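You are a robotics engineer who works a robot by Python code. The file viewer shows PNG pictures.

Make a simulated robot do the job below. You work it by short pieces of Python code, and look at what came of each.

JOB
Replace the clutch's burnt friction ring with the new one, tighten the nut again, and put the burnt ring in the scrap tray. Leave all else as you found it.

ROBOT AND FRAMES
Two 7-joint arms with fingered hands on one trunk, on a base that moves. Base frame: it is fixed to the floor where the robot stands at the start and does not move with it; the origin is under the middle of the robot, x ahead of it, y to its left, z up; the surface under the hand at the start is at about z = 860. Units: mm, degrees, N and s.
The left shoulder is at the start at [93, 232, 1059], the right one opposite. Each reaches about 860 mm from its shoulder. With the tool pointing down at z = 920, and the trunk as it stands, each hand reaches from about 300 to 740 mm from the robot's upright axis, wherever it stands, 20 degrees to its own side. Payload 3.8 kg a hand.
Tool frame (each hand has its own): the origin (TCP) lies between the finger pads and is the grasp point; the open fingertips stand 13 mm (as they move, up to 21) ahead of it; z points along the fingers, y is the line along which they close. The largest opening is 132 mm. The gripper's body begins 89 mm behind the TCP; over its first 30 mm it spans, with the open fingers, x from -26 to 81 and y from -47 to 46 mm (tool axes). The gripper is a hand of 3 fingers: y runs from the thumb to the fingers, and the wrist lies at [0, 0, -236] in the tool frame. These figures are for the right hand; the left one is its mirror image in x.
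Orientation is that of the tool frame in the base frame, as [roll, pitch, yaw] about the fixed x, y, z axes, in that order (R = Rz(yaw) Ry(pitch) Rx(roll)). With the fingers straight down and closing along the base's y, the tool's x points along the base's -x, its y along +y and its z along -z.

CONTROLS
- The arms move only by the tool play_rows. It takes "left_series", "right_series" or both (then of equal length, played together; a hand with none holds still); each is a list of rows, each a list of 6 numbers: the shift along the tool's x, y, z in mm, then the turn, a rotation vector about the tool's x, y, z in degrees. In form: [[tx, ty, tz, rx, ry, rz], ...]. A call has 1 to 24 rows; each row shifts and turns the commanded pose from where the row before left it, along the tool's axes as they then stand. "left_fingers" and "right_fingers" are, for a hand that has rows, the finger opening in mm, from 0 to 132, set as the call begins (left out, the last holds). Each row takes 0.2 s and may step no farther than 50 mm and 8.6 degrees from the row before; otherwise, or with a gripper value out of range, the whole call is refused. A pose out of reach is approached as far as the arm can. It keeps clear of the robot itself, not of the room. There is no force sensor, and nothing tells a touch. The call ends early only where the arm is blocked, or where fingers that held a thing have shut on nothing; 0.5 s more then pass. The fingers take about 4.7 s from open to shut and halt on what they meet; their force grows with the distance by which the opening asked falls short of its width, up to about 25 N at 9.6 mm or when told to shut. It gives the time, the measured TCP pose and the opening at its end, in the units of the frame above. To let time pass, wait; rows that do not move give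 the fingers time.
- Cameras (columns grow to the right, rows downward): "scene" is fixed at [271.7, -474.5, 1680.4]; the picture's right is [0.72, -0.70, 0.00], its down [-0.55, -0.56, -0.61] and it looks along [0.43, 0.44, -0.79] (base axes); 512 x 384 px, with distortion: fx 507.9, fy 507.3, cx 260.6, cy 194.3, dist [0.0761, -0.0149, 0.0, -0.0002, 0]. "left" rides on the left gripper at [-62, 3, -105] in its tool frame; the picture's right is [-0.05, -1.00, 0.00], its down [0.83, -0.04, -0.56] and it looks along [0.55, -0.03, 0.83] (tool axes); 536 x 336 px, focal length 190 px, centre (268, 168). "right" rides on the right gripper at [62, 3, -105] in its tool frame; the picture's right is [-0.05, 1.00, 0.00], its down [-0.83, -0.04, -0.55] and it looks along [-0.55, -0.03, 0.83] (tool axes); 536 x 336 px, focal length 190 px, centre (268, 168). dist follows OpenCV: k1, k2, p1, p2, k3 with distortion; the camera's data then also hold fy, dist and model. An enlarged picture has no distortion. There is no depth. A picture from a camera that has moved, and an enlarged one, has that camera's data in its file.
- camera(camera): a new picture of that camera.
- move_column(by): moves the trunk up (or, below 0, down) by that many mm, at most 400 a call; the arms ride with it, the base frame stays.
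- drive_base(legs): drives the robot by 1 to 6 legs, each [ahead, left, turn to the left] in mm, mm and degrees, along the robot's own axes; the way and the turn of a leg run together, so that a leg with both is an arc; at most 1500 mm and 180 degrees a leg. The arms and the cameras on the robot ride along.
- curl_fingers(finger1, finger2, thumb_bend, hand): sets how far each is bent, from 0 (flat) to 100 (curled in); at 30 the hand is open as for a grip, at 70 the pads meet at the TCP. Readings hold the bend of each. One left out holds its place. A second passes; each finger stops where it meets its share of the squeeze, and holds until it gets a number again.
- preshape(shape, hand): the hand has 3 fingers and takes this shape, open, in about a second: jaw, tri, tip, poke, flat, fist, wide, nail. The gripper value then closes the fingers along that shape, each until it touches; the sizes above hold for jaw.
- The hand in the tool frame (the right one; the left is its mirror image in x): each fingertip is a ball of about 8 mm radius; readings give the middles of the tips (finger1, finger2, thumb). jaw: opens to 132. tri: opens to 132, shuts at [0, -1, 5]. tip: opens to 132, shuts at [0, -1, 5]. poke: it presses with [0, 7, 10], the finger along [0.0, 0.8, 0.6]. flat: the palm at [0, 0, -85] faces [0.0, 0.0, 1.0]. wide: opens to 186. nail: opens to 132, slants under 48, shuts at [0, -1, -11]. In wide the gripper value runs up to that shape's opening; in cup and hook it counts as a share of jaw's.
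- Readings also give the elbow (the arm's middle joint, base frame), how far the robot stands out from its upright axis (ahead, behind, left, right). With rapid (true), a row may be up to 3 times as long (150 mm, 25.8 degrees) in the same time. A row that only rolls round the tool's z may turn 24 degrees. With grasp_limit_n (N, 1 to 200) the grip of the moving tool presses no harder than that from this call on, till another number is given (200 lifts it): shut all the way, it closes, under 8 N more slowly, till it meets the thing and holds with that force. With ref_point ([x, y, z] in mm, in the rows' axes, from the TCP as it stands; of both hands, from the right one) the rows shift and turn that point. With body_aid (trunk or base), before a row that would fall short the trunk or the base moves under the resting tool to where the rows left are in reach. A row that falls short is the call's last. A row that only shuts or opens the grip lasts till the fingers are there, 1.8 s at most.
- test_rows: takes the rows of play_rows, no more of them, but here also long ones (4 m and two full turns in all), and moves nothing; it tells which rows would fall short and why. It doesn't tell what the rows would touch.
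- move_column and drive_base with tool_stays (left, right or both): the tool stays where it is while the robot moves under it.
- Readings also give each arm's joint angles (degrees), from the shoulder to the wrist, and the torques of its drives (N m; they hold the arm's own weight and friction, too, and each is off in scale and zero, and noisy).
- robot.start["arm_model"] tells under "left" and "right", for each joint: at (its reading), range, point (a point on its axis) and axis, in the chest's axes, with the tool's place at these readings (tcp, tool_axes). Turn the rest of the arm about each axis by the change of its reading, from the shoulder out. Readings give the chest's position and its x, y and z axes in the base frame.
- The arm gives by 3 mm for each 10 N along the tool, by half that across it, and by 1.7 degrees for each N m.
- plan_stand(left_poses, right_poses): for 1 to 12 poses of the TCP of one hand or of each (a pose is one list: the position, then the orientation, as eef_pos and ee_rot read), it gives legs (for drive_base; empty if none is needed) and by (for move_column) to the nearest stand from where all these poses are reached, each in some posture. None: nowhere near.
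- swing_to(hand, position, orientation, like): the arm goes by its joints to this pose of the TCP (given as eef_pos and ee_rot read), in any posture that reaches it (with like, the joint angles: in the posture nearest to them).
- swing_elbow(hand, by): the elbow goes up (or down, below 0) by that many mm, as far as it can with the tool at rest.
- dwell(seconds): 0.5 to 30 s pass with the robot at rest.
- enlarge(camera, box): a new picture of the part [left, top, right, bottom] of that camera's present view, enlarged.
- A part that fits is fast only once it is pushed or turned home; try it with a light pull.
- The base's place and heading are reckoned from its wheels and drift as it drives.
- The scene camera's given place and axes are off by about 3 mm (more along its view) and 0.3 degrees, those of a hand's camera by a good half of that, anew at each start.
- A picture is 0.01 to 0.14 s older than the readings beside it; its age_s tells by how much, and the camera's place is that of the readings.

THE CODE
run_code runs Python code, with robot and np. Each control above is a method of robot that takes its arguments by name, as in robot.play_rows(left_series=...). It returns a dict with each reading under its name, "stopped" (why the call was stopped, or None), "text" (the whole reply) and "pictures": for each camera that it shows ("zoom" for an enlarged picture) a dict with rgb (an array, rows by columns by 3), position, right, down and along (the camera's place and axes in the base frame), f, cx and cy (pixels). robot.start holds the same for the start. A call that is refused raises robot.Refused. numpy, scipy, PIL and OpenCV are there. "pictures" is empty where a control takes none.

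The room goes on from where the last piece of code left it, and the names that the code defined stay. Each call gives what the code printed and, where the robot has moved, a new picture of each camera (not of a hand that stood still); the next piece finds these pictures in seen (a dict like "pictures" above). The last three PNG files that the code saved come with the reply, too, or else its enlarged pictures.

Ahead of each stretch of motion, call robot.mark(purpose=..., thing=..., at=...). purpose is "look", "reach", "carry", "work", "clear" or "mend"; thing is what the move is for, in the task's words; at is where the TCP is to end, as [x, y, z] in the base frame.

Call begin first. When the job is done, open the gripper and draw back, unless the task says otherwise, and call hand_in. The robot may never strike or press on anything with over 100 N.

Request:
begin()

```text
The code runs in /workdir/runs/start0.
t: 0.0
left_eef_pos: [484.1, 125.6, 1100.4]
left_ee_rot: [-179.9, 0.0, 180.0]
left_width: 131.9
left_shape: jaw
left_bend: [30.0, 30.0, 30.0]
left_fingertips: [[-11.4, 74.2, 5.4], [12.0, 74.0, 5.1], [-0.3, -75.5, 3.6]]
left_joint angles: [138.7, 58.8, -64.4, 86.8, -65.6, 115.2, -22.9]
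left_joint torques: [16.35, 4.56, 3.78, -1.81, 0.11, -0.11, 0.18]
left_elbow: [357.3, 356.8, 1198.0]
right_eef_pos: [545.6, -270.2, 1053.9]
right_ee_rot: [179.9, 0.1, 180.0]
right_width: 132.0
right_shape: jaw
right_bend: [30.0, 30.0, 30.0]
right_fingertips: [[11.9, 73.8, 5.5], [-12.3, 73.9, 4.4], [-0.3, -75.0, 3.9]]
right_joint angles: [127.7, 72.3, -63.3, 81.3, -76.1, 115.2, 132.8]
right_joint torques: [12.46, 3.46, 5.62, -0.87, -0.01, 0.07, 0.2]
right_elbow: [329.6, -429.2, 1160.7]
trunk travel left (down, up): [-347.0, 135.0]
robot x, y, heading: [-1.7, -1.2, 0.2]
stands out: [596.0, 280.0, 431.0, 502.0]
chest position: [47.3, -0.3, 1044.5]
chest axes: [[0.8717, 0.0, -0.49], [0.0, 1.0, 0.0], [0.49, 0.0, 0.8717]]
at 0 s; pictures: scene, right, left
```

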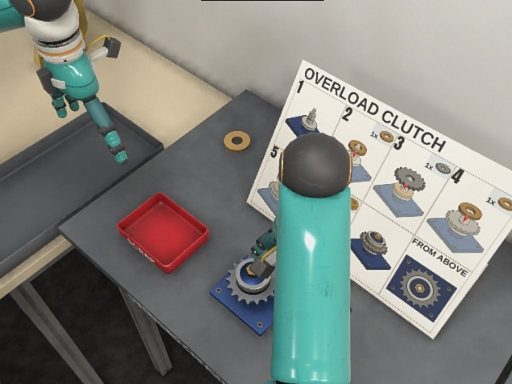

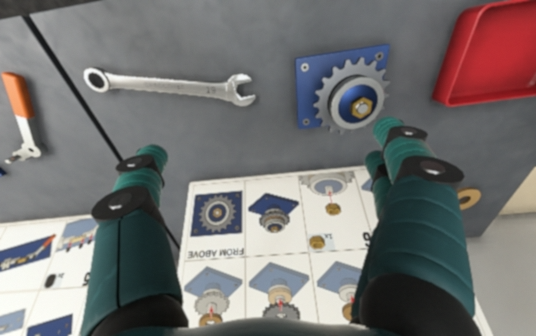

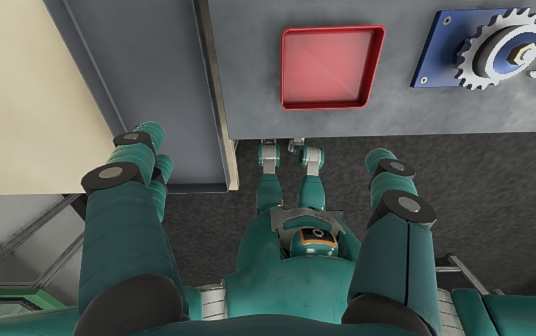

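```python
print(robot.start.keys())
print(robot.start['arm_model'])
for k,p in robot.start['pictures'].items():
    print(k,{a:b for a,b in p.items() if a!='rgb'})
r=robot.enlarge(camera='scene',box=[240,50,512,254])
r=robot.enlarge(camera='scene',box=[190,220,320,340])
r=robot.enlarge(camera='right',box=[170,160,400,336])
```

```text
dict_keys(['stopped', 'text', 't', 'left_eef_pos', 'left_ee_rot', 'left_width', 'left_shape', 'left_bend', 'left_fingertips', 'left_joint angles', 'left_joint torques', 'left_elbow', 'right_eef_pos', 'right_ee_rot', 'right_width', 'right_shape', 'right_bend', 'right_fingertips', 'right_joint angles', 'right_joint torques', 'right_elbow', 'trunk travel left (down, up)', 'robot x, y, heading', 'stands out', 'chest position', 'chest axes', 'pictures', 'arm_model'])
{'left': {'at': [138.7, 58.84, -64.44, 86.76, -65.61, 115.16, -22.94], 'range': [[-66.0, 170.0], [-23.0, 147.0], [-147.0, 147.0], [2.0, 144.0], [-164.0, 164.0], [-115.0, 115.0], [-172.0, 172.0]], 'point': [[20.0, 173.9, 0.0], [33.5, 232.3, 34.1], [81.2, 277.7, 105.0], [194.6, 358.1, 285.2], [218.5, 294.0, 357.8], [238.6, 125.4, 467.8], [265.5, 125.3, 419.9]], 'axis': [[0.0, -0.9553, -0.2955], [-0.7513, -0.195, 0.6305], [-0.4932, -0.469, -0.7327], [0.867, -0.1956, -0.4583], [-0.0994, 0.8334, -0.5437], [0.8028, 0.39, 0.4511], [-0.4899, 0.0002, 0.8718]], 'slides': [False, False, False, False, False, False, False], 'tcp': [354.4, 125.3, 261.8], 'tool_axes': [[-0.8718, -0.0002, -0.4899], [-0.0001, 1.0, -0.0002], [0.4899, -0.0002, -0.8718]]}, 'right': {'at': [127.72, 72.27, -63.32, 81.29, -76.07, 115.16, 132.77], 'range': [[-66.0, 170.0], [-23.0, 147.0], [-147.0, 147.0], [2.0, 144.0], [-164.0, 164.0], [-115.0, 115.0], [-172.0, 172.0]], 'point': [[20.0, -173.9, 0.0], [36.1, -233.2, 31.4],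 [79.9, -299.0, 87.2], [191.1, -430.9, 235.6], [238.3, -395.5, 316.1], [313.1, -271.1, 457.0], [340.2, -271.1, 409.1]], 'axis': [[0.0, -0.9553, 0.2955], [0.6117, -0.2338, -0.7557], [0.4528, -0.6799, 0.5768], [-0.8378, -0.1032, 0.5361], [0.3701, 0.6146, 0.6966], [-0.5913, 0.7342, -0.3337], [0.4912, -0.0003, -0.871]], 'slides': [False, False, False, False, False, False, False], 'tcp': [429.3, -271.2, 251.2], 'tool_axes': [[-0.871, 0.0001, -0.4912], [0.0002, 1.0, -0.0002], [0.4912, -0.0003, -0.871]]}}
scene {'position': array([ 271.7, -474.5, 1680.4]), 'right': array([ 0.7158, -0.6983,  0.    ]), 'down': array([-0.551 , -0.5649, -0.6143]), 'along': array([ 0.4289,  0.4398, -0.7891]), 'f': 507.9, 'cx': 260.6, 'cy': 194.3, 'fy': 507.3, 'dist': array([ 0.0761, -0.0149,  0.    , -0.0002,  0.    ]), 'model': 'radial', 'age_s': 0.025}
right {'position': array([ 482.8, -268.2, 1159.4]), 'right': array([ 0.0519,  0.9986, -0.0014]), 'down': array([ 0.8295, -0.0423,  0.5568]), 'along': array([ 0.5561, -0.0301, -0.8306]), 'f': 189.8, 'cx': 268.0, 'cy': 168.0, 'age_s': 0.052}
left {'position': array([ 546.2,  129.7, 1204.5]), 'right': array([ 5.100e-02, -9.987e-01, -5.000e-04]), 'down': array([-0.8301, -0.0427,  0.556 ]), 'along': array([-0.5553, -0.0279, -0.8312]), 'f': 189.8, 'cx': 268.0, 'cy': 168.0, 'age_s': 0.042}
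at 0 s; pictures: 002_zoom.png, 003_zoom.png, 004_zoom.png
```

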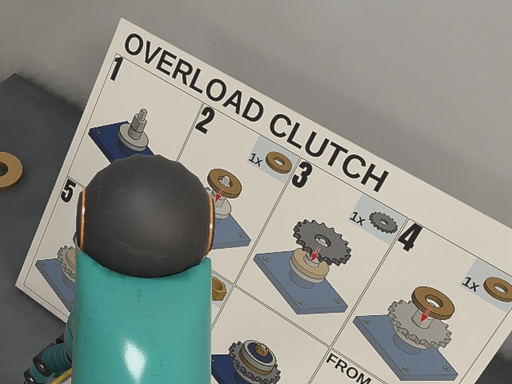

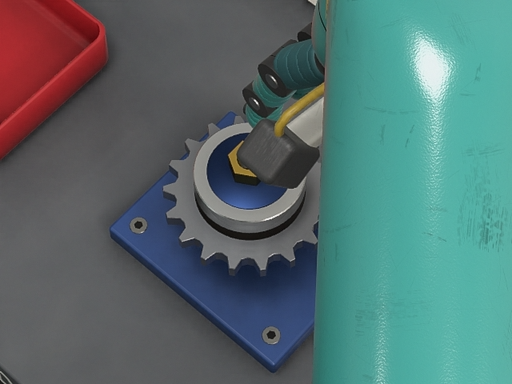

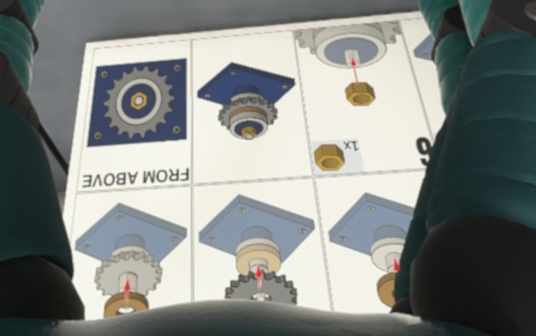

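```python
from PIL import Image
import cv2
Z={}
def zoom(cam,box,name,rot=False,scale=2):
    r=robot.enlarge(camera=cam,box=box)
    p=r['pictures']['zoom']; Z[name]=p
    im=Image.fromarray(p['rgb'])
    im=im.resize((int(im.width*scale),int(im.height*scale)),Image.LANCZOS)
    if rot: im=im.rotate(180)
    im.save(name+'.png')
    print(name,p['rgb'].shape,{a:b for a,b in p.items() if a!='rgb'})
    return p
zoom('right',[270,35,420,140],'r_clutch')
zoom('left',[400,0,536,100],'l_clutch')
zoom('right',[70,40,270,140],'r_span')
```

```text
r_clutch (336, 536, 3) {'position': array([ 482.8, -268.2, 1159.4]), 'right': array([ 0.0519,  0.9986, -0.0014]), 'down': array([ 0.8295, -0.0423,  0.5568]), 'along': array([ 0.5561, -0.0301, -0.8306]), 'f': 607.4, 'cx': 21.6, 'cy': 425.6, 'age_s': 0.052}
l_clutch (336, 536, 3) {'position': array([ 546.2,  129.7, 1204.5]), 'right': array([ 5.100e-02, -9.987e-01, -5.000e-04]), 'down': array([-0.8301, -0.0427,  0.556 ]), 'along': array([-0.5553, -0.0279, -0.8312]), 'f': 637.7, 'cx': -364.5, 'cy': 564.5, 'age_s': 0.042}
r_span (336, 536, 3) {'position': array([ 482.8, -268.2, 1159.4]), 'right': array([ 0.0519,  0.9986, -0.0014]), 'down': array([ 0.8295, -0.0423,  0.5568]), 'along': array([ 0.5561, -0.0301, -0.8306]), 'f': 508.7, 'cx': 530.6, 'cy': 377.0, 'age_s': 0.052}
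at 0 s; pictures: r_clutch.png, l_clutch.png, r_span.png
```

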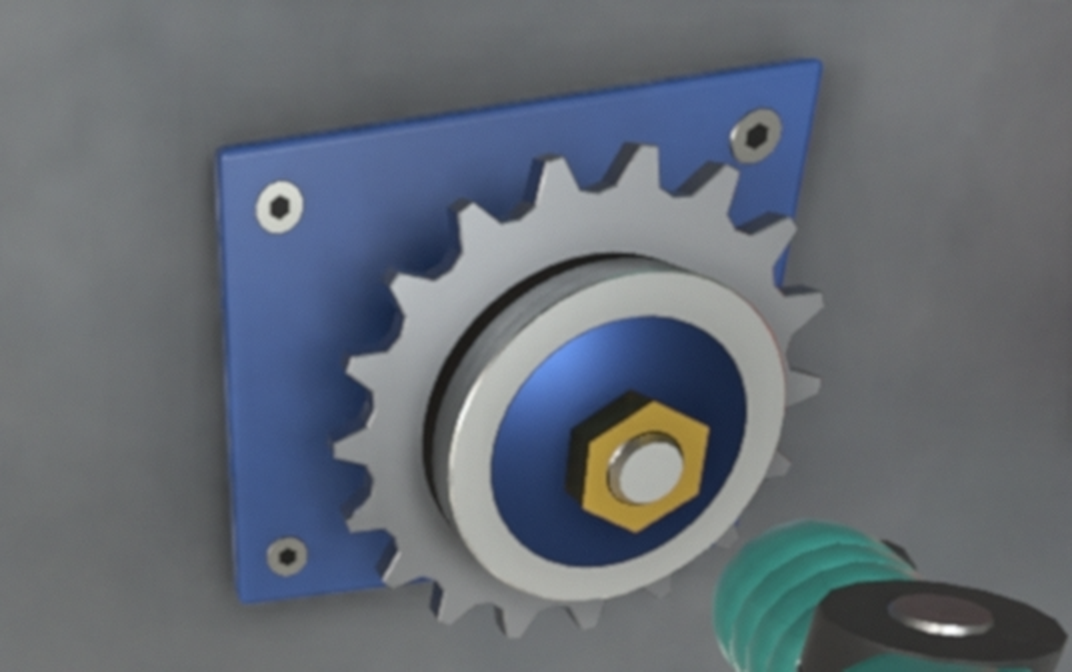

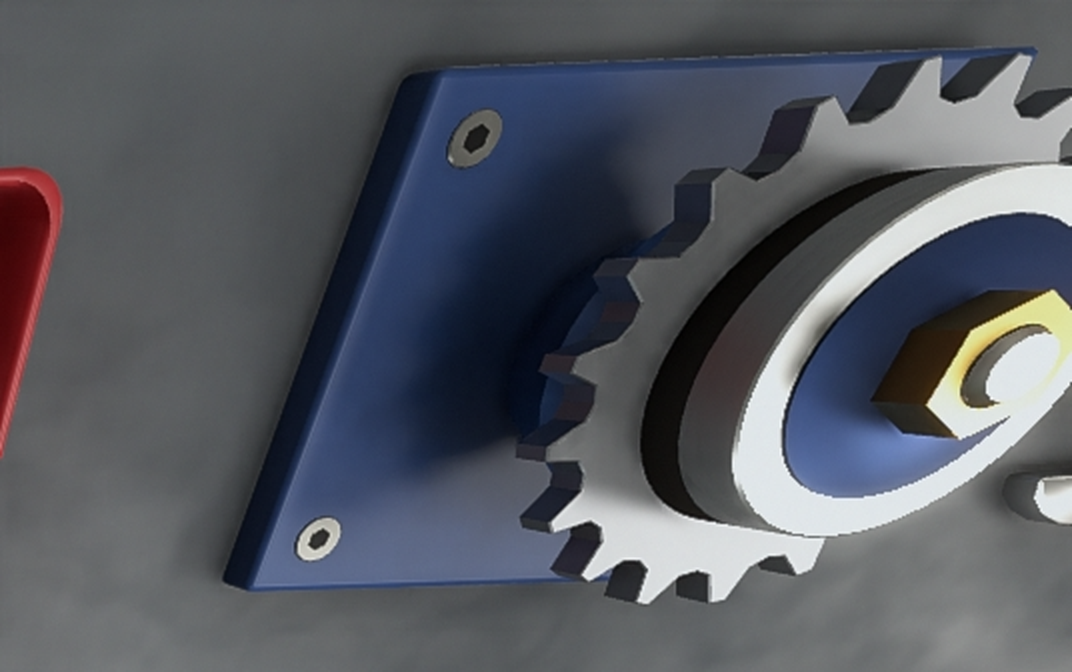

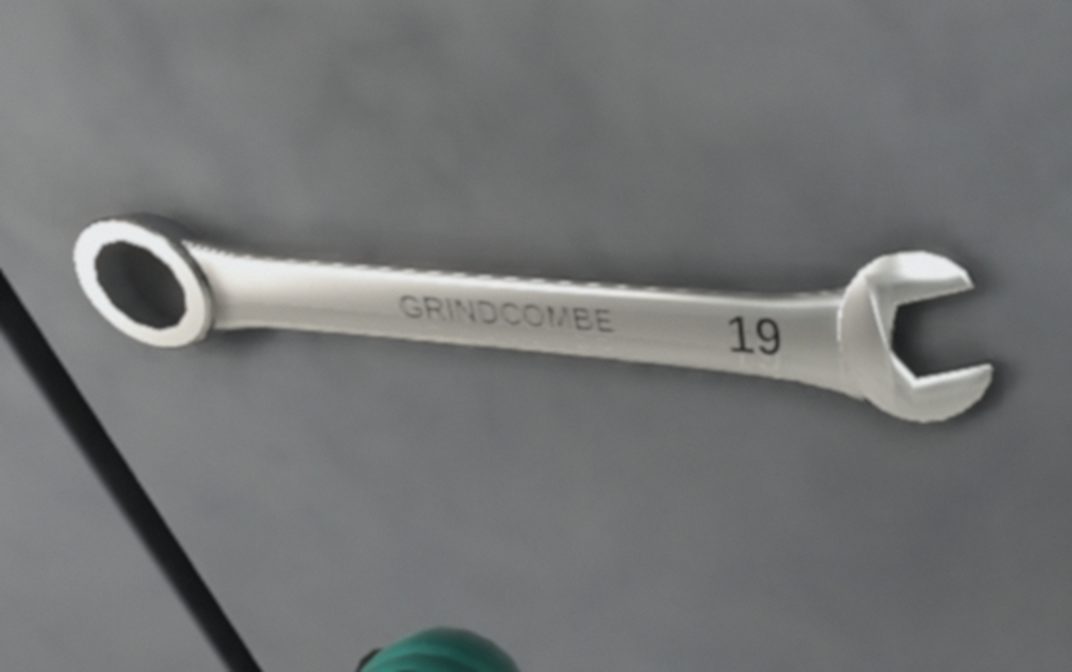

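```python
zoom('scene',[215,110,315,220],'s_ring')
zoom('scene',[340,190,470,330],'s_sheet2')
zoom('scene',[280,90,400,180],'s_sheet1')
```

```text
s_ring (384, 512, 3) {'position': array([ 271.7, -474.5, 1680.4]), 'right': array([ 0.7158, -0.6983,  0.    ]), 'down': array([-0.551 , -0.5649, -0.6143]), 'along': array([ 0.4289,  0.4398, -0.7891]), 'f': 1774.1, 'cx': 240.6, 'cy': 294.1, 'age_s': 0.025}
s_sheet2 (384, 512, 3) {'position': array([ 271.7, -474.5, 1680.4]), 'right': array([ 0.7158, -0.6983,  0.    ]), 'down': array([-0.551 , -0.5649, -0.6143]), 'along': array([ 0.4289,  0.4398, -0.7891]), 'f': 1400.5, 'cx': -138.2, 'cy': 11.8, 'age_s': 0.025}
s_sheet1 (384, 512, 3) {'position': array([ 271.7, -474.5, 1680.4]), 'right': array([ 0.7158, -0.6983,  0.    ]), 'down': array([-0.551 , -0.5649, -0.6143]), 'along': array([ 0.4289,  0.4398, -0.7891]), 'f': 2171.4, 'cx': -81.7, 'cy': 444.9, 'age_s': 0.025}
at 0 s; pictures: s_ring.png, s_sheet2.png, s_sheet1.png
```

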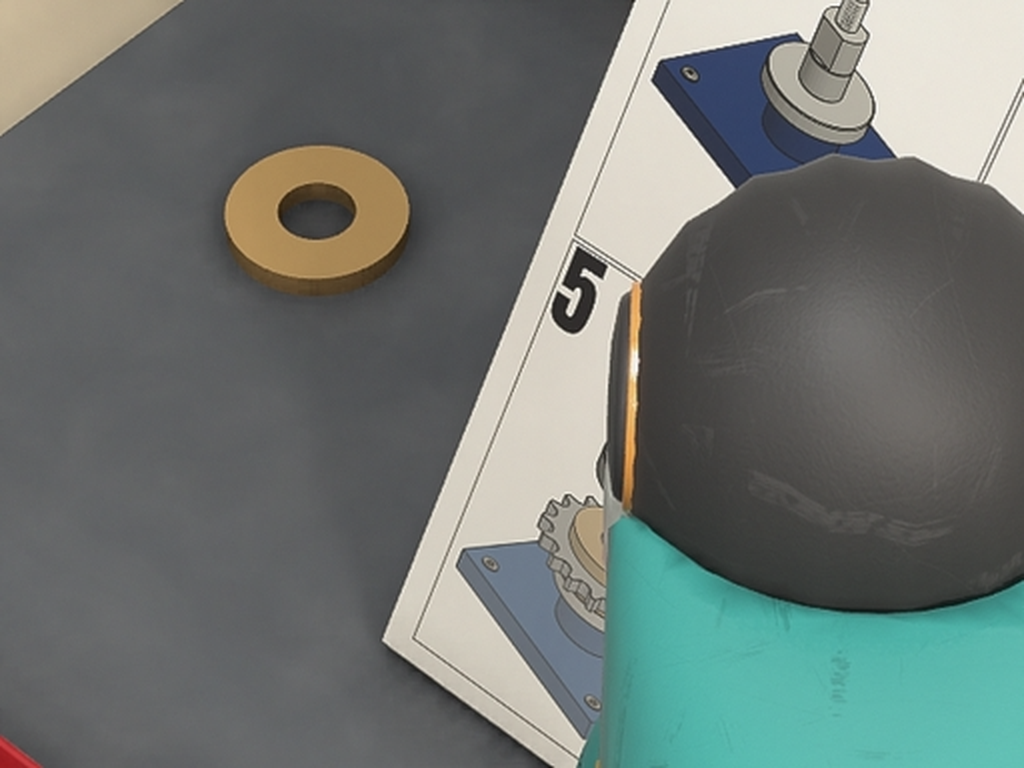

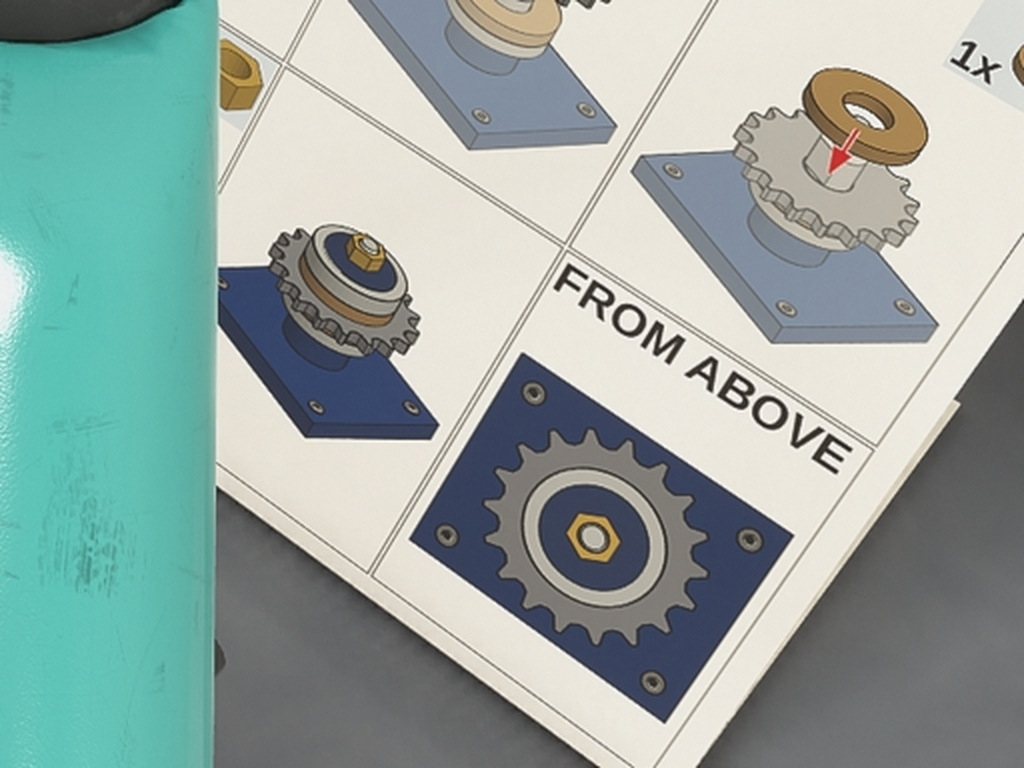

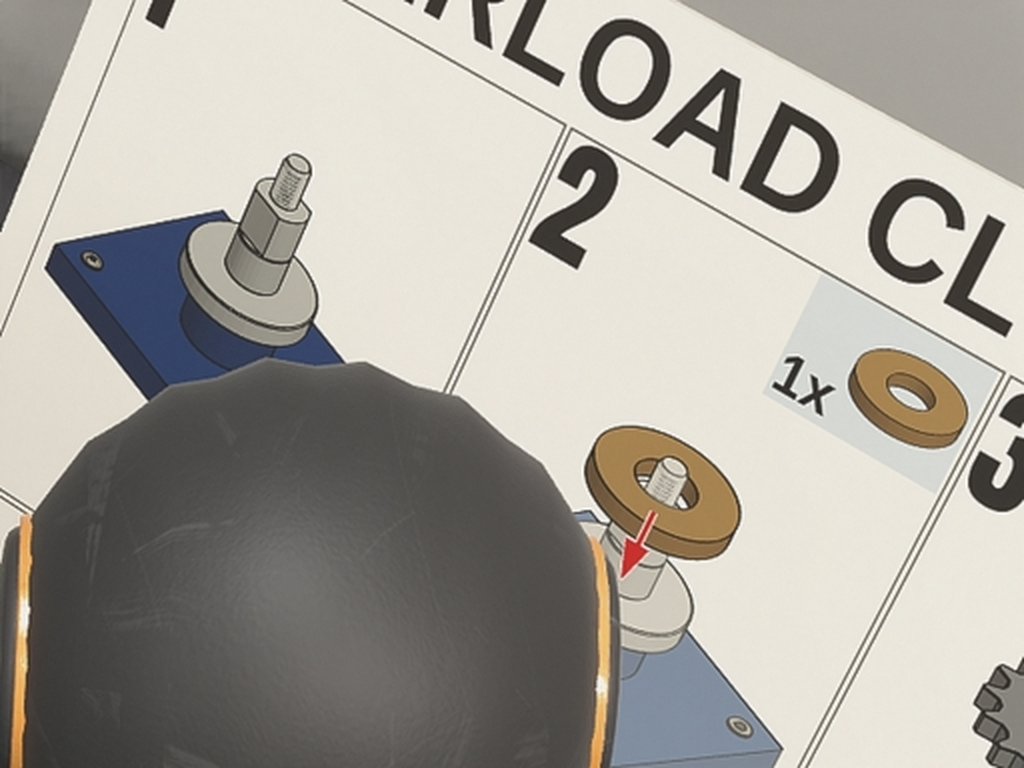

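```python
from scipy.spatial.transform import Rotation as Rot
from scipy.optimize import least_squares
np.set_printoptions(precision=2,suppress=True,linewidth=160)
def ray(p,u,v,s=1):
    u=(u+0.5)/s-0.5 if s!=1 else u; v=(v+0.5)/s-0.5 if s!=1 else v
    if 'dist' in p and p['dist'] is not None:
        K=np.array([[p['f'],0,p['cx']],[0,p.get('fy',p['f']),p['cy']],[0,0,1]])
        x,y=cv2.undistortPoints(np.array([[[u,v]]],float),K,np.array(p['dist']))[0,0]
    else:
        x=(u-p['cx'])/p['f']; y=(v-p['cy'])/p['f']
    d=np.array(p['along'])+x*np.array(p['right'])+y*np.array(p['down'])
    return np.array(p['position'],float),d/np.linalg.norm(d)
def onz(p,u,v,z,s=1):
    o,d=ray(p,u,v,s); return o+d*(z-o[2])/d[2]
def tri(rays):
    A=np.zeros((3,3));b=np.zeros(3)
    for o,d in rays:
        M=np.eye(3)-np.outer(d,d);A+=M;b+=M@o
    X=np.linalg.solve(A,b)
    return X,[float(np.linalg.norm(np.cross(X-o,d))) for o,d in rays]
def proj(p,X,s=1):
    X=np.atleast_2d(np.array(X,float))-np.array(p['position'])
    z=X@np.array(p['along']);x=X@np.array(p['right'])/z;y=X@np.array(p['down'])/z
    if 'dist' in p and p['dist'] is not None:
        k1,k2,p1,p2,k3=p['dist'];r2=x*x+y*y;g=1+k1*r2+k2*r2**2+k3*r2**3
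        x,y=x*g+2*p1*x*y+p2*(r2+2*x*x),y*g+p1*(r2+2*y*y)+2*p2*x*y
    uv=np.stack([p['cx']+p['f']*x,p['cy']+p.get('fy',p['f'])*y],1)
    return (uv+0.5)*s-0.5
zoom('scene',[200,230,300,340],'s_clutch')
zoom('scene',[105,180,225,285],'s_tray')
zoom('right',[0,0,200,200],'r_other')
S0=robot.start['pictures']
R=Z['r_clutch'];L=Z['l_clutch']
print('stud top',tri([ray(R,651,471,2),ray(L,1022,367,2)]))
print('screw near-left',tri([ray(R,756,136,2),ray(L,318,539,2)]))
```

```text
s_clutch (384, 512, 3) {'position': array([ 271.7, -474.5, 1680.4]), 'right': array([ 0.72, -0.7 ,  0.  ]), 'down': array([-0.55, -0.56, -0.61]), 'along': array([ 0.43,  0.44, -0.79]), 'f': 1784.6, 'cx': 293.1, 'cy': -125.4, 'age_s': 0.025}
s_tray (384, 512, 3) {'position': array([ 271.7, -474.5, 1680.4]), 'right': array([ 0.72, -0.7 ,  0.  ]), 'down': array([-0.55, -0.56, -0.61]), 'along': array([ 0.43,  0.44, -0.79]), 'f': 1859.5, 'cx': 603.7, 'cy': 52.4, 'age_s': 0.025}
r_other (336, 536, 3) {'position': array([ 482.8, -268.2, 1159.4]), 'right': array([ 0.05,  1.  , -0.  ]), 'down': array([ 0.83, -0.04,  0.56]), 'along': array([ 0.56, -0.03, -0.83]), 'f': 318.9, 'cx': 450.2, 'cy': 282.2, 'age_s': 0.052}
stud top (array([ 548.93, -168.57,  951.72]), [0.363639727852901, 0.3636397278530644])
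screw near-left (array([ 506.9 , -123.79,  870.98]), [0.24374034763329713, 0.24374034763325347])
at 0 s; pictures: s_clutch.png, s_tray.png, r_other.png
```

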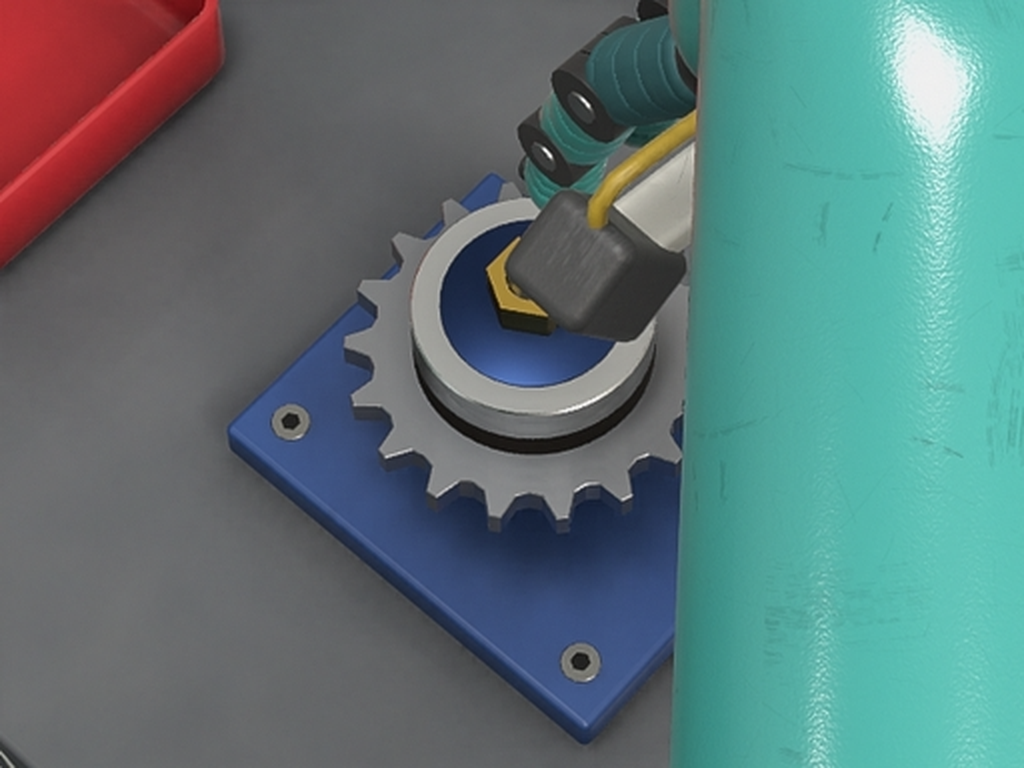

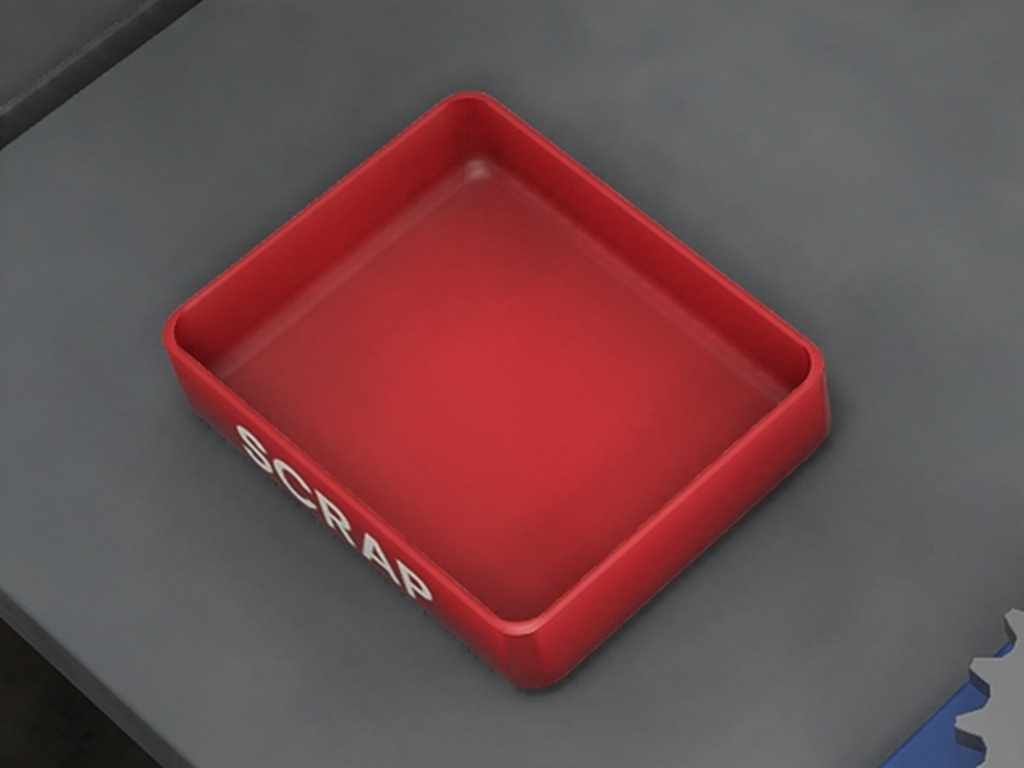

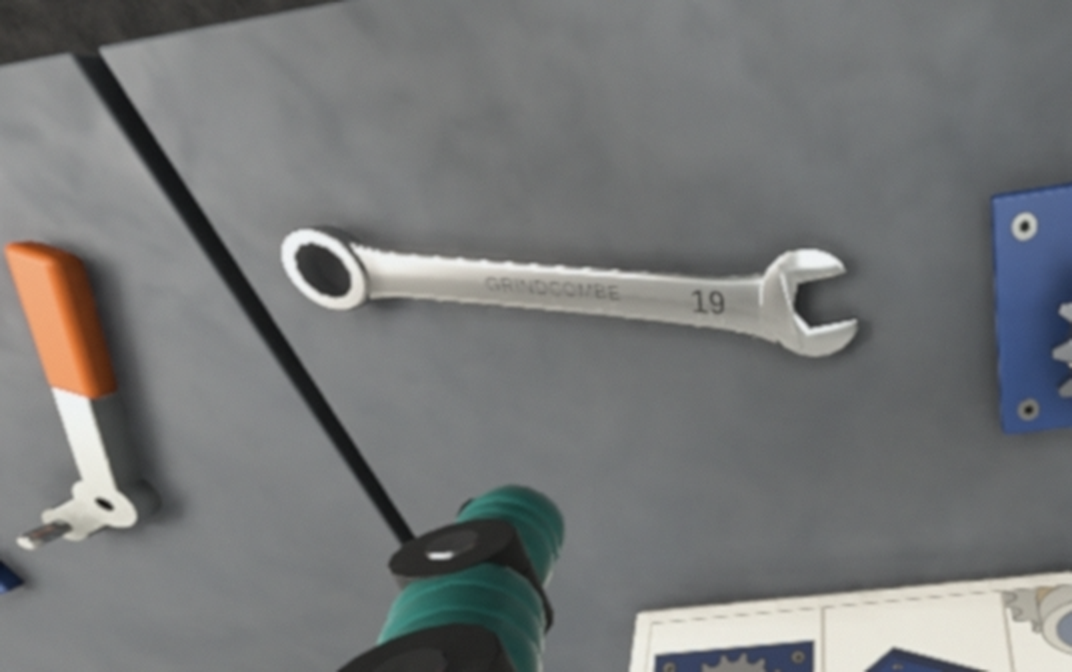

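```python
SC=Z['s_clutch']
print('screw near-left',tri([ray(R,756,136,2),ray(L,318,539,2),ray(SC,290,422,2)]))
print('screw near-right',tri([ray(R,279,207,2),ray(SC,580,663,2)]))
print('screw far-right',onz(R,287,556,871,2),'far-left',onz(L,475,138,871,2))
def ortho(p,z,xr,yr,res,name=None,grid=10):
    # up = +x, left = +y
    xs=np.arange(xr[1],xr[0],-res); ys=np.arange(yr[1],yr[0],-res)
    XX,YY=np.meshgrid(xs,ys,indexing='ij')
    uv=proj(p,np.stack([XX.ravel(),YY.ravel(),np.full(XX.size,z)],1)).reshape(*XX.shape,2).astype(np.float32)
    im=cv2.remap(np.ascontiguousarray(p['rgb']),uv[...,0],uv[...,1],cv2.INTER_CUBIC)
    if grid:
        ov=im.copy()
        for x in np.arange(np.ceil(xr[0]/grid)*grid,xr[1],grid):
            r=int(round((xr[1]-x)/res)); cv2.line(ov,(0,r),(im.shape[1],r),(255,255,0),1); cv2.putText(im,str(int(x)),(0,r-2),0,0.4,(255,255,0),1);cv2.putText(ov,str(int(x)),(0,r-2),0,0.4,(255,255,0),1)
        for y in np.arange(np.ceil(yr[0]/grid)*grid,yr[1],grid):
            c=int(round((yr[1]-y)/res)); cv2.line(ov,(c,0),(c,im.shape[0]),(255,255,0),1); cv2.putText(im,str(int(y)),(c+2,10),0,0.4,(255,255,0),1);cv2.putText(ov,str(int(y)),(c+2,10),0,0.4,(255,255,0),1)
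        im=cv2.addWeighted(im,0.75,ov,0.25,0)
    if name: Image.fromarray(im).save(name+'.png')
    return im
ortho(S0['scene'],860,(380,900),(-420,300),0.7,'o_scene',50)
ortho(S0['right'],860,(380,900),(-720,100),0.7,'o_right',50)
ortho(Z['r_span'],868,(490,600),(-560,-270),0.25,'o_span',20)
# nut corners
for a,b in [((709,424),(958,438)),((653,401),None)]:
    pass
for uv in [(653,401),(709,424),(701,488),(637,533),(582,508),(588,445)]:
    print(onz(R,*uv,948,2))
for uv in [(1055,290),(970,329),(927,403),(958,438)]:
    print('L',onz(L,*uv,948,2))
for uv in [(486,270),(501,311),(549,317)]:
    print('S',onz(SC,*uv,948,2))
```

```text
screw near-left (array([ 507.64, -124.08,  871.33]), [0.5366354419492806, 1.079817493976459, 1.5957552481464452])
screw near-right (array([ 514.82, -222.01,  876.34]), [0.621207873863146, 0.6212078738631791])
screw far-right [ 591.6  -214.43  871.  ] far-left [ 582.65 -117.57  871.  ]
[ 538.69 -169.12  948.  ]
[ 542.98 -158.8   948.  ]
[ 553.93 -157.45  948.  ]
[ 561.5  -166.82  948.  ]
[ 556.44 -177.47  948.  ]
[ 545.46 -178.56  948.  ]
L [ 559.56 -169.3   948.  ]
L [ 553.5  -159.44  948.  ]
L [ 542.57 -160.6   948.  ]
L [ 537.65 -170.27  948.  ]
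S [ 545.42 -160.12  948.  ]
S [ 540.5  -170.42  948.  ]
S [ 547.37 -179.32  948.  ]
at 0 s; pictures: o_scene.png, o_right.png, o_span.png
```

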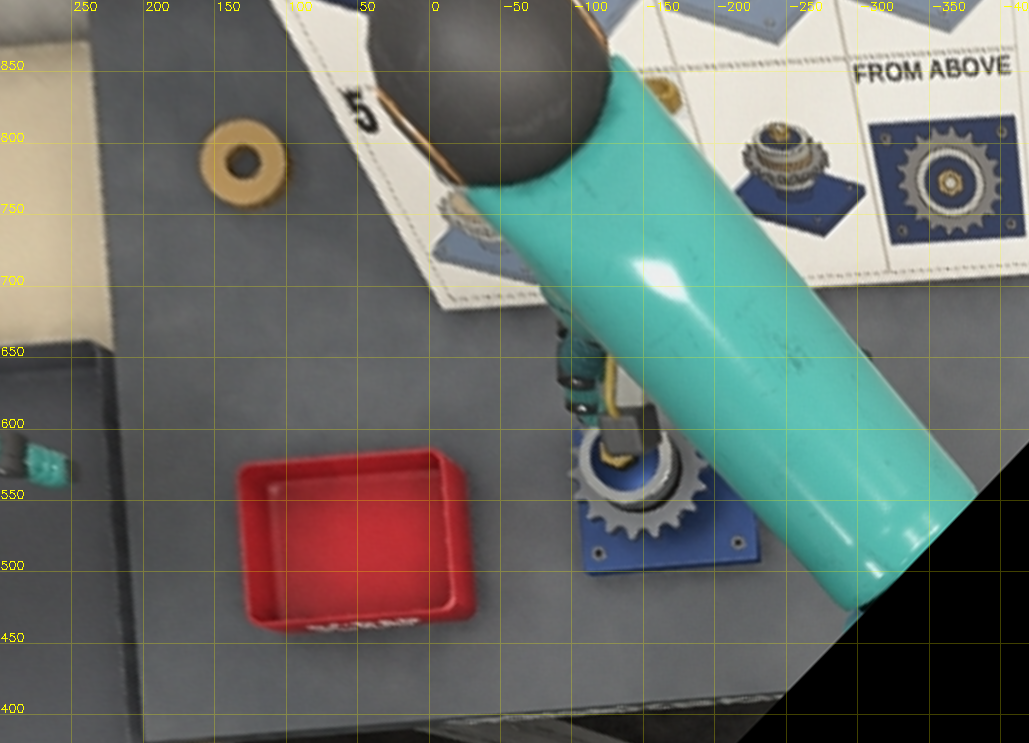

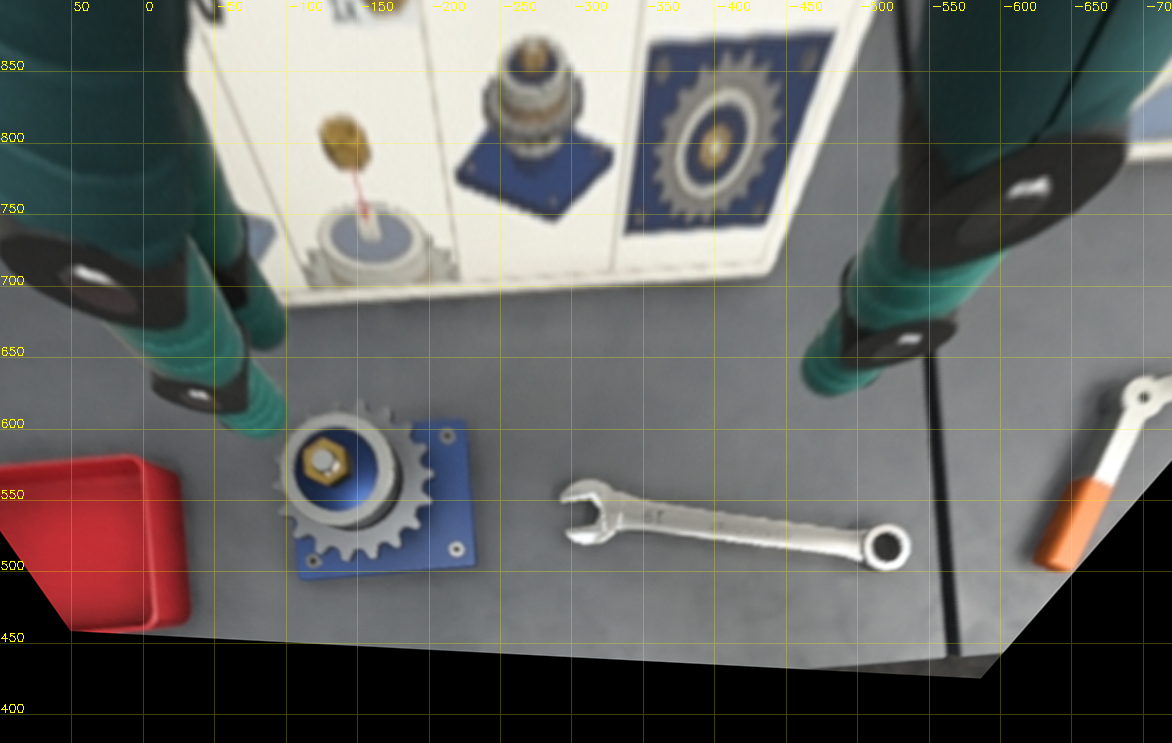

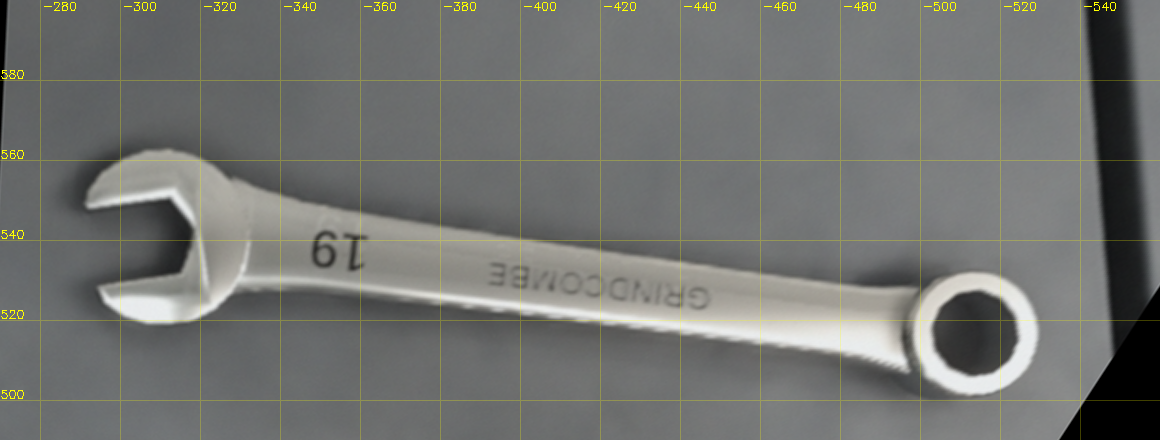

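```python
def circ(c,r,z,n=90):
    a=np.linspace(0,2*np.pi,n);return np.stack([c[0]+r*np.cos(a),c[1]+r*np.sin(a),np.full(n,z)],1)
def overlay(p,curves,name,s=2,dots=False):
    im=np.array(Image.fromarray(p['rgb']).resize((p['rgb'].shape[1]*s,p['rgb'].shape[0]*s),Image.LANCZOS))
    cols=[(255,0,0),(0,255,0),(255,255,0),(255,0,255),(0,255,255),(255,128,0)]
    for i,c in enumerate(curves):
        uv=proj(p,c,s)
        if dots or len(uv)==1:
            for q in uv: cv2.circle(im,(int(q[0]*16),int(q[1]*16)),20,cols[i%6],-1,cv2.LINE_AA,4)
        else: cv2.polylines(im,[np.round(uv*16).astype(np.int32)],False,cols[i%6],1,cv2.LINE_AA,4)
    Image.fromarray(im).save(name+'.png')
def fitcirc(obs,c0,r0,z0,fixc=False):
    def f(x):
        out=[]
        for p,pts in obs:
            for uv in pts:
                X=onz(p,*uv,x[3],2); c=c0 if fixc else x[:2]
                out.append(np.hypot(X[0]-c[0],X[1]-c[1])-x[2])
        return out
    s=least_squares(f,[c0[0],c0[1],r0,z0]);return s.x,np.round(s.fun,2)
print('plate top',fitcirc([(R,[(448,480),(570,600),(786,385),(660,270),(500,350),(720,530)]),(L,[(731,455),(822,537),(1050,165),(830,275),(1000,450)]),(SC,[(411,300),(533,415),(440,375),(630,372),(470,213)])],[549,-169],30,935))
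print('spring edge',fitcirc([(R,[(491,470),(585,567),(746,405),(655,316)]),(L,[(783,435),(850,497),(1020,213)]),(SC,[(440,300),(530,387),(470,240)])],[549,-169],30,935))
C0=np.array([548.9,-168.8])
print('L plate top',fitcirc([(L,[(731,455),(822,537),(1050,165),(830,275),(1000,450)])],C0,30,935,True))
print('L plate bot',fitcirc([(L,[(679,440),(700,505),(720,335),(800,245),(900,180)])],C0,30,925,True))
print('L ring bot',fitcirc([(L,[(642,430),(660,495),(700,518),(680,325),(760,240),(870,178)])],C0,30,915,True))
print('L teeth',fitcirc([(L,[(548,530),(585,578),(645,603),(718,601),(805,572),(548,455),(591,374),(637,267),(730,172),(832,98),(938,57),(1027,54)])],C0,45,915,True))
SR=Z['s_ring']
print('new ring',[onz(SR,*uv,867,2) for uv in [(225,212),(410,212),(317,145),(317,279),(278,211),(356,211)]], onz(SR,317,294,860,2))
# board
b0=onz(S0['scene'],247,201,862);b1=onz(S0['scene'],434,338,862);print(b0,b1)
n=(b1-b0)/np.linalg.norm(b1-b0);o,d=ray(S0['scene'],303,60);print('board top left',o+d*((b0-o)@n)/(d@n))
print(robot.plan_stand(left_poses=[[780,124,868,180,0,180],[549,-169,945,180,0,180],[520,45,900,180,0,180]],right_poses=[[530,-400,870,180,0,-97],[480,-250,945,180,0,-128]])['text'])
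print(robot.test_rows(left_series=[[-296,-2,232,0,0,0]])['text'])
```

```text
plate top (array([ 549.7 , -168.92,   28.77,  935.91]), array([ 0.5 ,  0.44,  0.95,  0.48,  0.27, -0.18,  1.39,  1.36, -1.47, -0.14, -0.26, -1.54, -0.79, -2.27,  0.87,  0.4 ]))
spring edge (array([ 549.34, -168.79,   21.85,  937.1 ]), array([ 0.24,  0.6 ,  0.37,  0.11,  0.85,  0.79, -0.78, -1.87, -0.59,  0.29]))
L plate top (array([  548.9 , -7852.59,    28.79,   935.45]), array([ 0.44,  0.65, -0.65, -0.38, -0.06]))
L plate bot (array([548.9 , 920.38,  29.21, 925.02]), array([ 0.25,  0.05, -0.01, -0.25, -0.03]))
L ring bot (array([548.9 , 911.9 ,  28.84, 915.89]), array([-0.21, -0.09,  0.3 ,  0.41, -0.16, -0.26]))
L teeth (array([  548.9 , -5574.9 ,    45.42,   917.27]), array([ 1.58,  0.6 ,  0.2 ,  0.03, -0.22,  0.92, -2.83,  0.54, -0.13,  0.11, -0.26, -0.54]))
new ring [array([761.18, 143.84, 867.  ]), array([803.12, 102.93, 867.  ]), array([802.23, 145.42, 867.  ]), array([762.48, 102.27, 867.  ]), array([773.49, 132.45, 867.  ]), array([791.18, 115.19, 867.  ])] [762.37 102.53 860.  ]
[684.85 -11.48 862.  ] [ 711.27 -434.62  862.  ]
board top left [ 835.73   -2.06 1121.7 ]
legs: [[225.0, -150.0, 0.0]]
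by: 0.0
left hand would fall short: row 1 (row 1: the arm is stretched; short by 107.0 mm and 0.0 degrees; no clear posture reaches the last pose from here; it does with the base 200.0 mm ahead and 0.0 to the left; it does with the tool turned by [0.0, -30.0, 0.0] degrees about the base axes; with body_aid the robot looks for a place from which the rows are in reach)
left fingertips at the last pose, as now bent (base frame): [[792.0, 197.0, 863.0], [768.0, 197.0, 863.0], [780.0, 48.0, 864.0]]
at 0 s; pictures: scene
```

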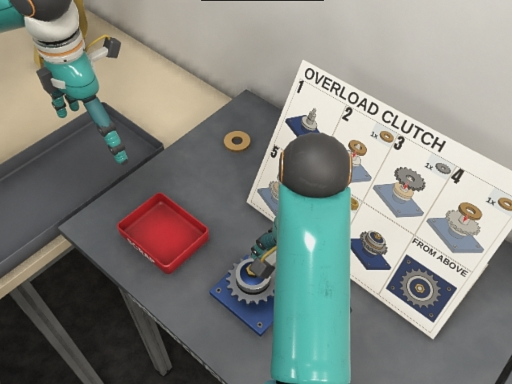

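```python
zoom('left',[150,120,420,290],'l_base')
zoom('scene',[0,220,230,384],'s_legs')
AM=robot.start['arm_model']
def fk(h,q,st):
    m=AM[h];p=np.array(m['tcp'],float);Rm=np.array(m['tool_axes'],float).T
    el=np.array(m['point'][3],float)
    for i in range(6,-1,-1):
        r=Rot.from_rotvec(np.array(m['axis'][i])*np.radians(q[i]-m['at'][i])).as_matrix()
        pt=np.array(m['point'][i]);p=pt+r@(p-pt);Rm=r@Rm
        if i<3: el=pt+r@(el-pt)
    Cx=np.array(st['chest axes']).T;c=np.array(st['chest position'])
    return c+Cx@p,Cx@Rm,c+Cx@el
print(fk('left',robot.start['left_joint angles'],robot.start))
def Rdown(yaw): return Rot.from_euler('xyz',[180,0,yaw],degrees=True).as_matrix()
def ik(h,P,Rm,st,q0):
    rg=np.array(AM[h]['range']);rg=rg.copy();rg[6]=[-720,720]
    q0=np.clip(q0,rg[:,0]+.1,rg[:,1]-.1)
    def f(q):
        p,r,e=fk(h,q,st)
        return np.r_[p-P,np.degrees(Rot.from_matrix(r@Rm.T).as_rotvec())*3,0.01*(q-q0)[:6]]
    s=least_squares(f,q0,bounds=(rg[:,0],rg[:,1]));return s.x,np.linalg.norm(s.fun[:6])
for dx,dy in [(0,0),(130,0),(140,-60),(150,-100),(180,-100),(225,-150)]:
    st=dict(robot.start);st['chest position']=np.array(st['chest position'])+[dx,dy,0]
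    print(dx,dy)
    for h,P,y in [('left',[780,124,866],180),('left',[549,-169,945],180),('left',[549,-169,1000],180),('left',[520,45,880],180),('right',[530,-400,870],263),('right',[480,-250,945],231),('right',[590,-270,945],291)]:
        q,e=ik(h,np.array(P),Rdown(y),st,np.array(robot.start[h+'_joint angles']))
        print('  ',h,P,np.round(q),round(e,1),np.round(fk(h,q,st)[2]))
```

```text
l_base (336, 536, 3) {'position': array([ 546.2,  129.7, 1204.5]), 'right': array([ 0.05, -1.  , -0.  ]), 'down': array([-0.83, -0.04,  0.56]), 'along': array([-0.56, -0.03, -0.83]), 'f': 375.1, 'cx': 234.4, 'cy': 94.9, 'age_s': 0.042}
s_legs (384, 512, 3) {'position': array([ 271.7, -474.5, 1680.4]), 'right': array([ 0.72, -0.7 ,  0.  ]), 'down': array([-0.55, -0.56, -0.61]), 'along': array([ 0.43,  0.44, -0.79]), 'f': 1153.4, 'cx': 580.7, 'cy': -50.2, 'age_s': 0.025}
(array([ 484.19,  124.75, 1099.09]), array([[-1.,  0., -0.],
       [ 0.,  1.,  0.],
       [ 0.,  0., -1.]]), array([ 356.77,  357.6 , 1197.77]))
0 0
   left [780, 124, 866] [124.  23. -88.  11. -78.  81. -75.] 43.1 [ 413.  182. 1075.]
   left [549, -169, 945] [139.   0. -77.  23. -78.  99. -37.] 0.0 [ 351.   48. 1128.]
   left [549, -169, 1000] [146.  -3. -83.  11. -70. 103. -43.] 5.8 [ 326.   27. 1151.]
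   left [520, 45, 880] [120.  48. -73.  93. -82.  93. -17.] 0.0 [ 403.  320. 1095.]
   right [530, -400, 870] [106.  91. -72.  93. -80.  89.  35.] 0.0 [ 253. -512. 1104.]
   right [480, -250, 945] [115.  82. -64. 109. -74. 100.  96.] 0.0 [ 296. -478. 1120.]
   right [590, -270, 945] [117.  69. -67.  80. -82. 103.  18.] 0.0 [ 346. -429. 1112.]
130 0
   left [780, 124, 866] [120.  44. -78.  59. -84.  92. -48.] 0.0 [ 539.  301. 1087.]
   left [549, -169, 945] [136.  16. -72.  74. -76.  96.  -1.] 0.0 [ 517.  126. 1142.]
   left [549, -169, 1000] [142.  16. -70.  68. -72. 101.  -3.] 0.0 [ 505.  120. 1172.]
   left [520, 45, 880] [119.  52. -69. 121. -80.  93.   7.] 0.0 [ 526.  343. 1096.]
   right [530, -400, 870] [111. 113. -81. 122. -76.  83.  41.] 0.0 [ 269. -543. 1137.]
   right [480, -250, 945] [119.  97. -62. 136. -63.  95. 109.] 0.0 [ 352. -518. 1143.]
   right [590, -270, 945] [115.  87. -64. 113. -72.  99.  35.] 0.0 [ 401. -495. 1125.]
140 -60
   left [780, 124, 866] [118.  53. -77.  67. -84.  92. -50.] 0.0 [ 533.  293. 1088.]
   left [549, -169, 945] [133.  26. -70.  90. -76.  97.   4.] 0.0 [ 543.  127. 1139.]
   left [549, -169, 1000] [138.  26. -67.  85. -71. 101.   2.] 0.0 [ 533.  122. 1170.]
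   left [520, 45, 880] [116.  63. -67. 129. -78.  92.   3.] 0.0 [ 506.  343. 1100.]
   right [530, -400, 870] [111. 108. -77. 129. -76.  83.  54.] 0.0 [ 308. -599. 1134.]
   right [480, -250, 945] [119.  83. -58. 137. -63.  96. 124.] 0.0 [ 427. -541. 1135.]
   right [590, -270, 945] [116.  79. -62. 116. -72. 100.  46.] 0.0 [ 449. -527. 1121.]
150 -100
   left [780, 124, 866] [116.  59. -76.  71. -83.  92. -52.] 0.0 [ 528.  285. 1089.]
   left [549, -169, 945] [131.  33. -68.  99. -75.  97.   7.] 0.0 [ 557.  127. 1137.]
   left [549, -169, 1000] [136.  33. -66.  94. -70. 101.   5.] 0.0 [ 547.  122. 1168.]
   left [520, 45, 880] [115.  72. -67. 134. -77.  91.  -1.] 0.0 [ 486.  342. 1106.]
   right [530, -400, 870] [110. 103. -73. 134. -76.  84.  64.] 0.0 [ 343. -632. 1130.]
   right [480, -250, 945] [120.  74. -56. 137. -63.  97. 134.] 0.0 [ 477. -545. 1131.]
   right [590, -270, 945] [117.  73. -61. 117. -72. 100.  53.] 0.0 [ 483. -542. 1118.]
180 -100
   left [780, 124, 866] [115.  64. -75.  82. -83.  92. -46.] 0.0 [ 544.  308. 1090.]
   left [549, -169, 945] [131.  33. -67. 104. -74.  97.  13.] 0.0 [ 587.  125. 1139.]
   left [549, -169, 1000] [137.  33. -65. 100. -68. 101.  11.] 0.0 [ 576.  121. 1171.]
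   left [520, 45, 880] [115.  73. -66. 140. -75.  90.   4.] 0.0 [ 514.  344. 1109.]
   right [530, -400, 870] [112. 107. -75. 140. -75.  83.  65.] 0.0 [ 350. -638. 1135.]
   right [480, -250, 945] [121.  74. -54. 142. -60.  96. 139.] 0.0 [ 505. -545. 1136.]
   right [590, -270, 945] [118.  75. -60. 123. -70. 100.  58.] 0.0 [ 505. -551. 1122.]
225 -150
   left [780, 124, 866] [113.  76. -75.  94. -81.  90. -46.] 0.0 [ 546.  310. 1098.]
   left [549, -169, 945] [129.  40. -64. 120. -70.  96.  21.] 0.0 [ 630.  116. 1139.]
   left [549, -169, 1000] [135.  41. -61. 115. -64. 100.  19.] 0.0 [ 619.  115. 1172.]
   left [520, 45, 880] [ 82.  65. -24. 144. -71. 115.   8.] 16.4 [544. 310. 985.]
   right [530, -400, 870] [ 64.  74.  -8. 144. -74. 115.  89.] 11.4 [ 476. -662.  975.]
   right [480, -250, 945] [109.  43. -34. 144. -60. 114. 169.] 0.1 [ 632. -469. 1045.]
   right [590, -270, 945] [120.  66. -58. 129. -68.  99.  72.] 0.0 [ 579. -563. 1123.]
at 0 s; pictures: l_base.png, s_legs.png
```

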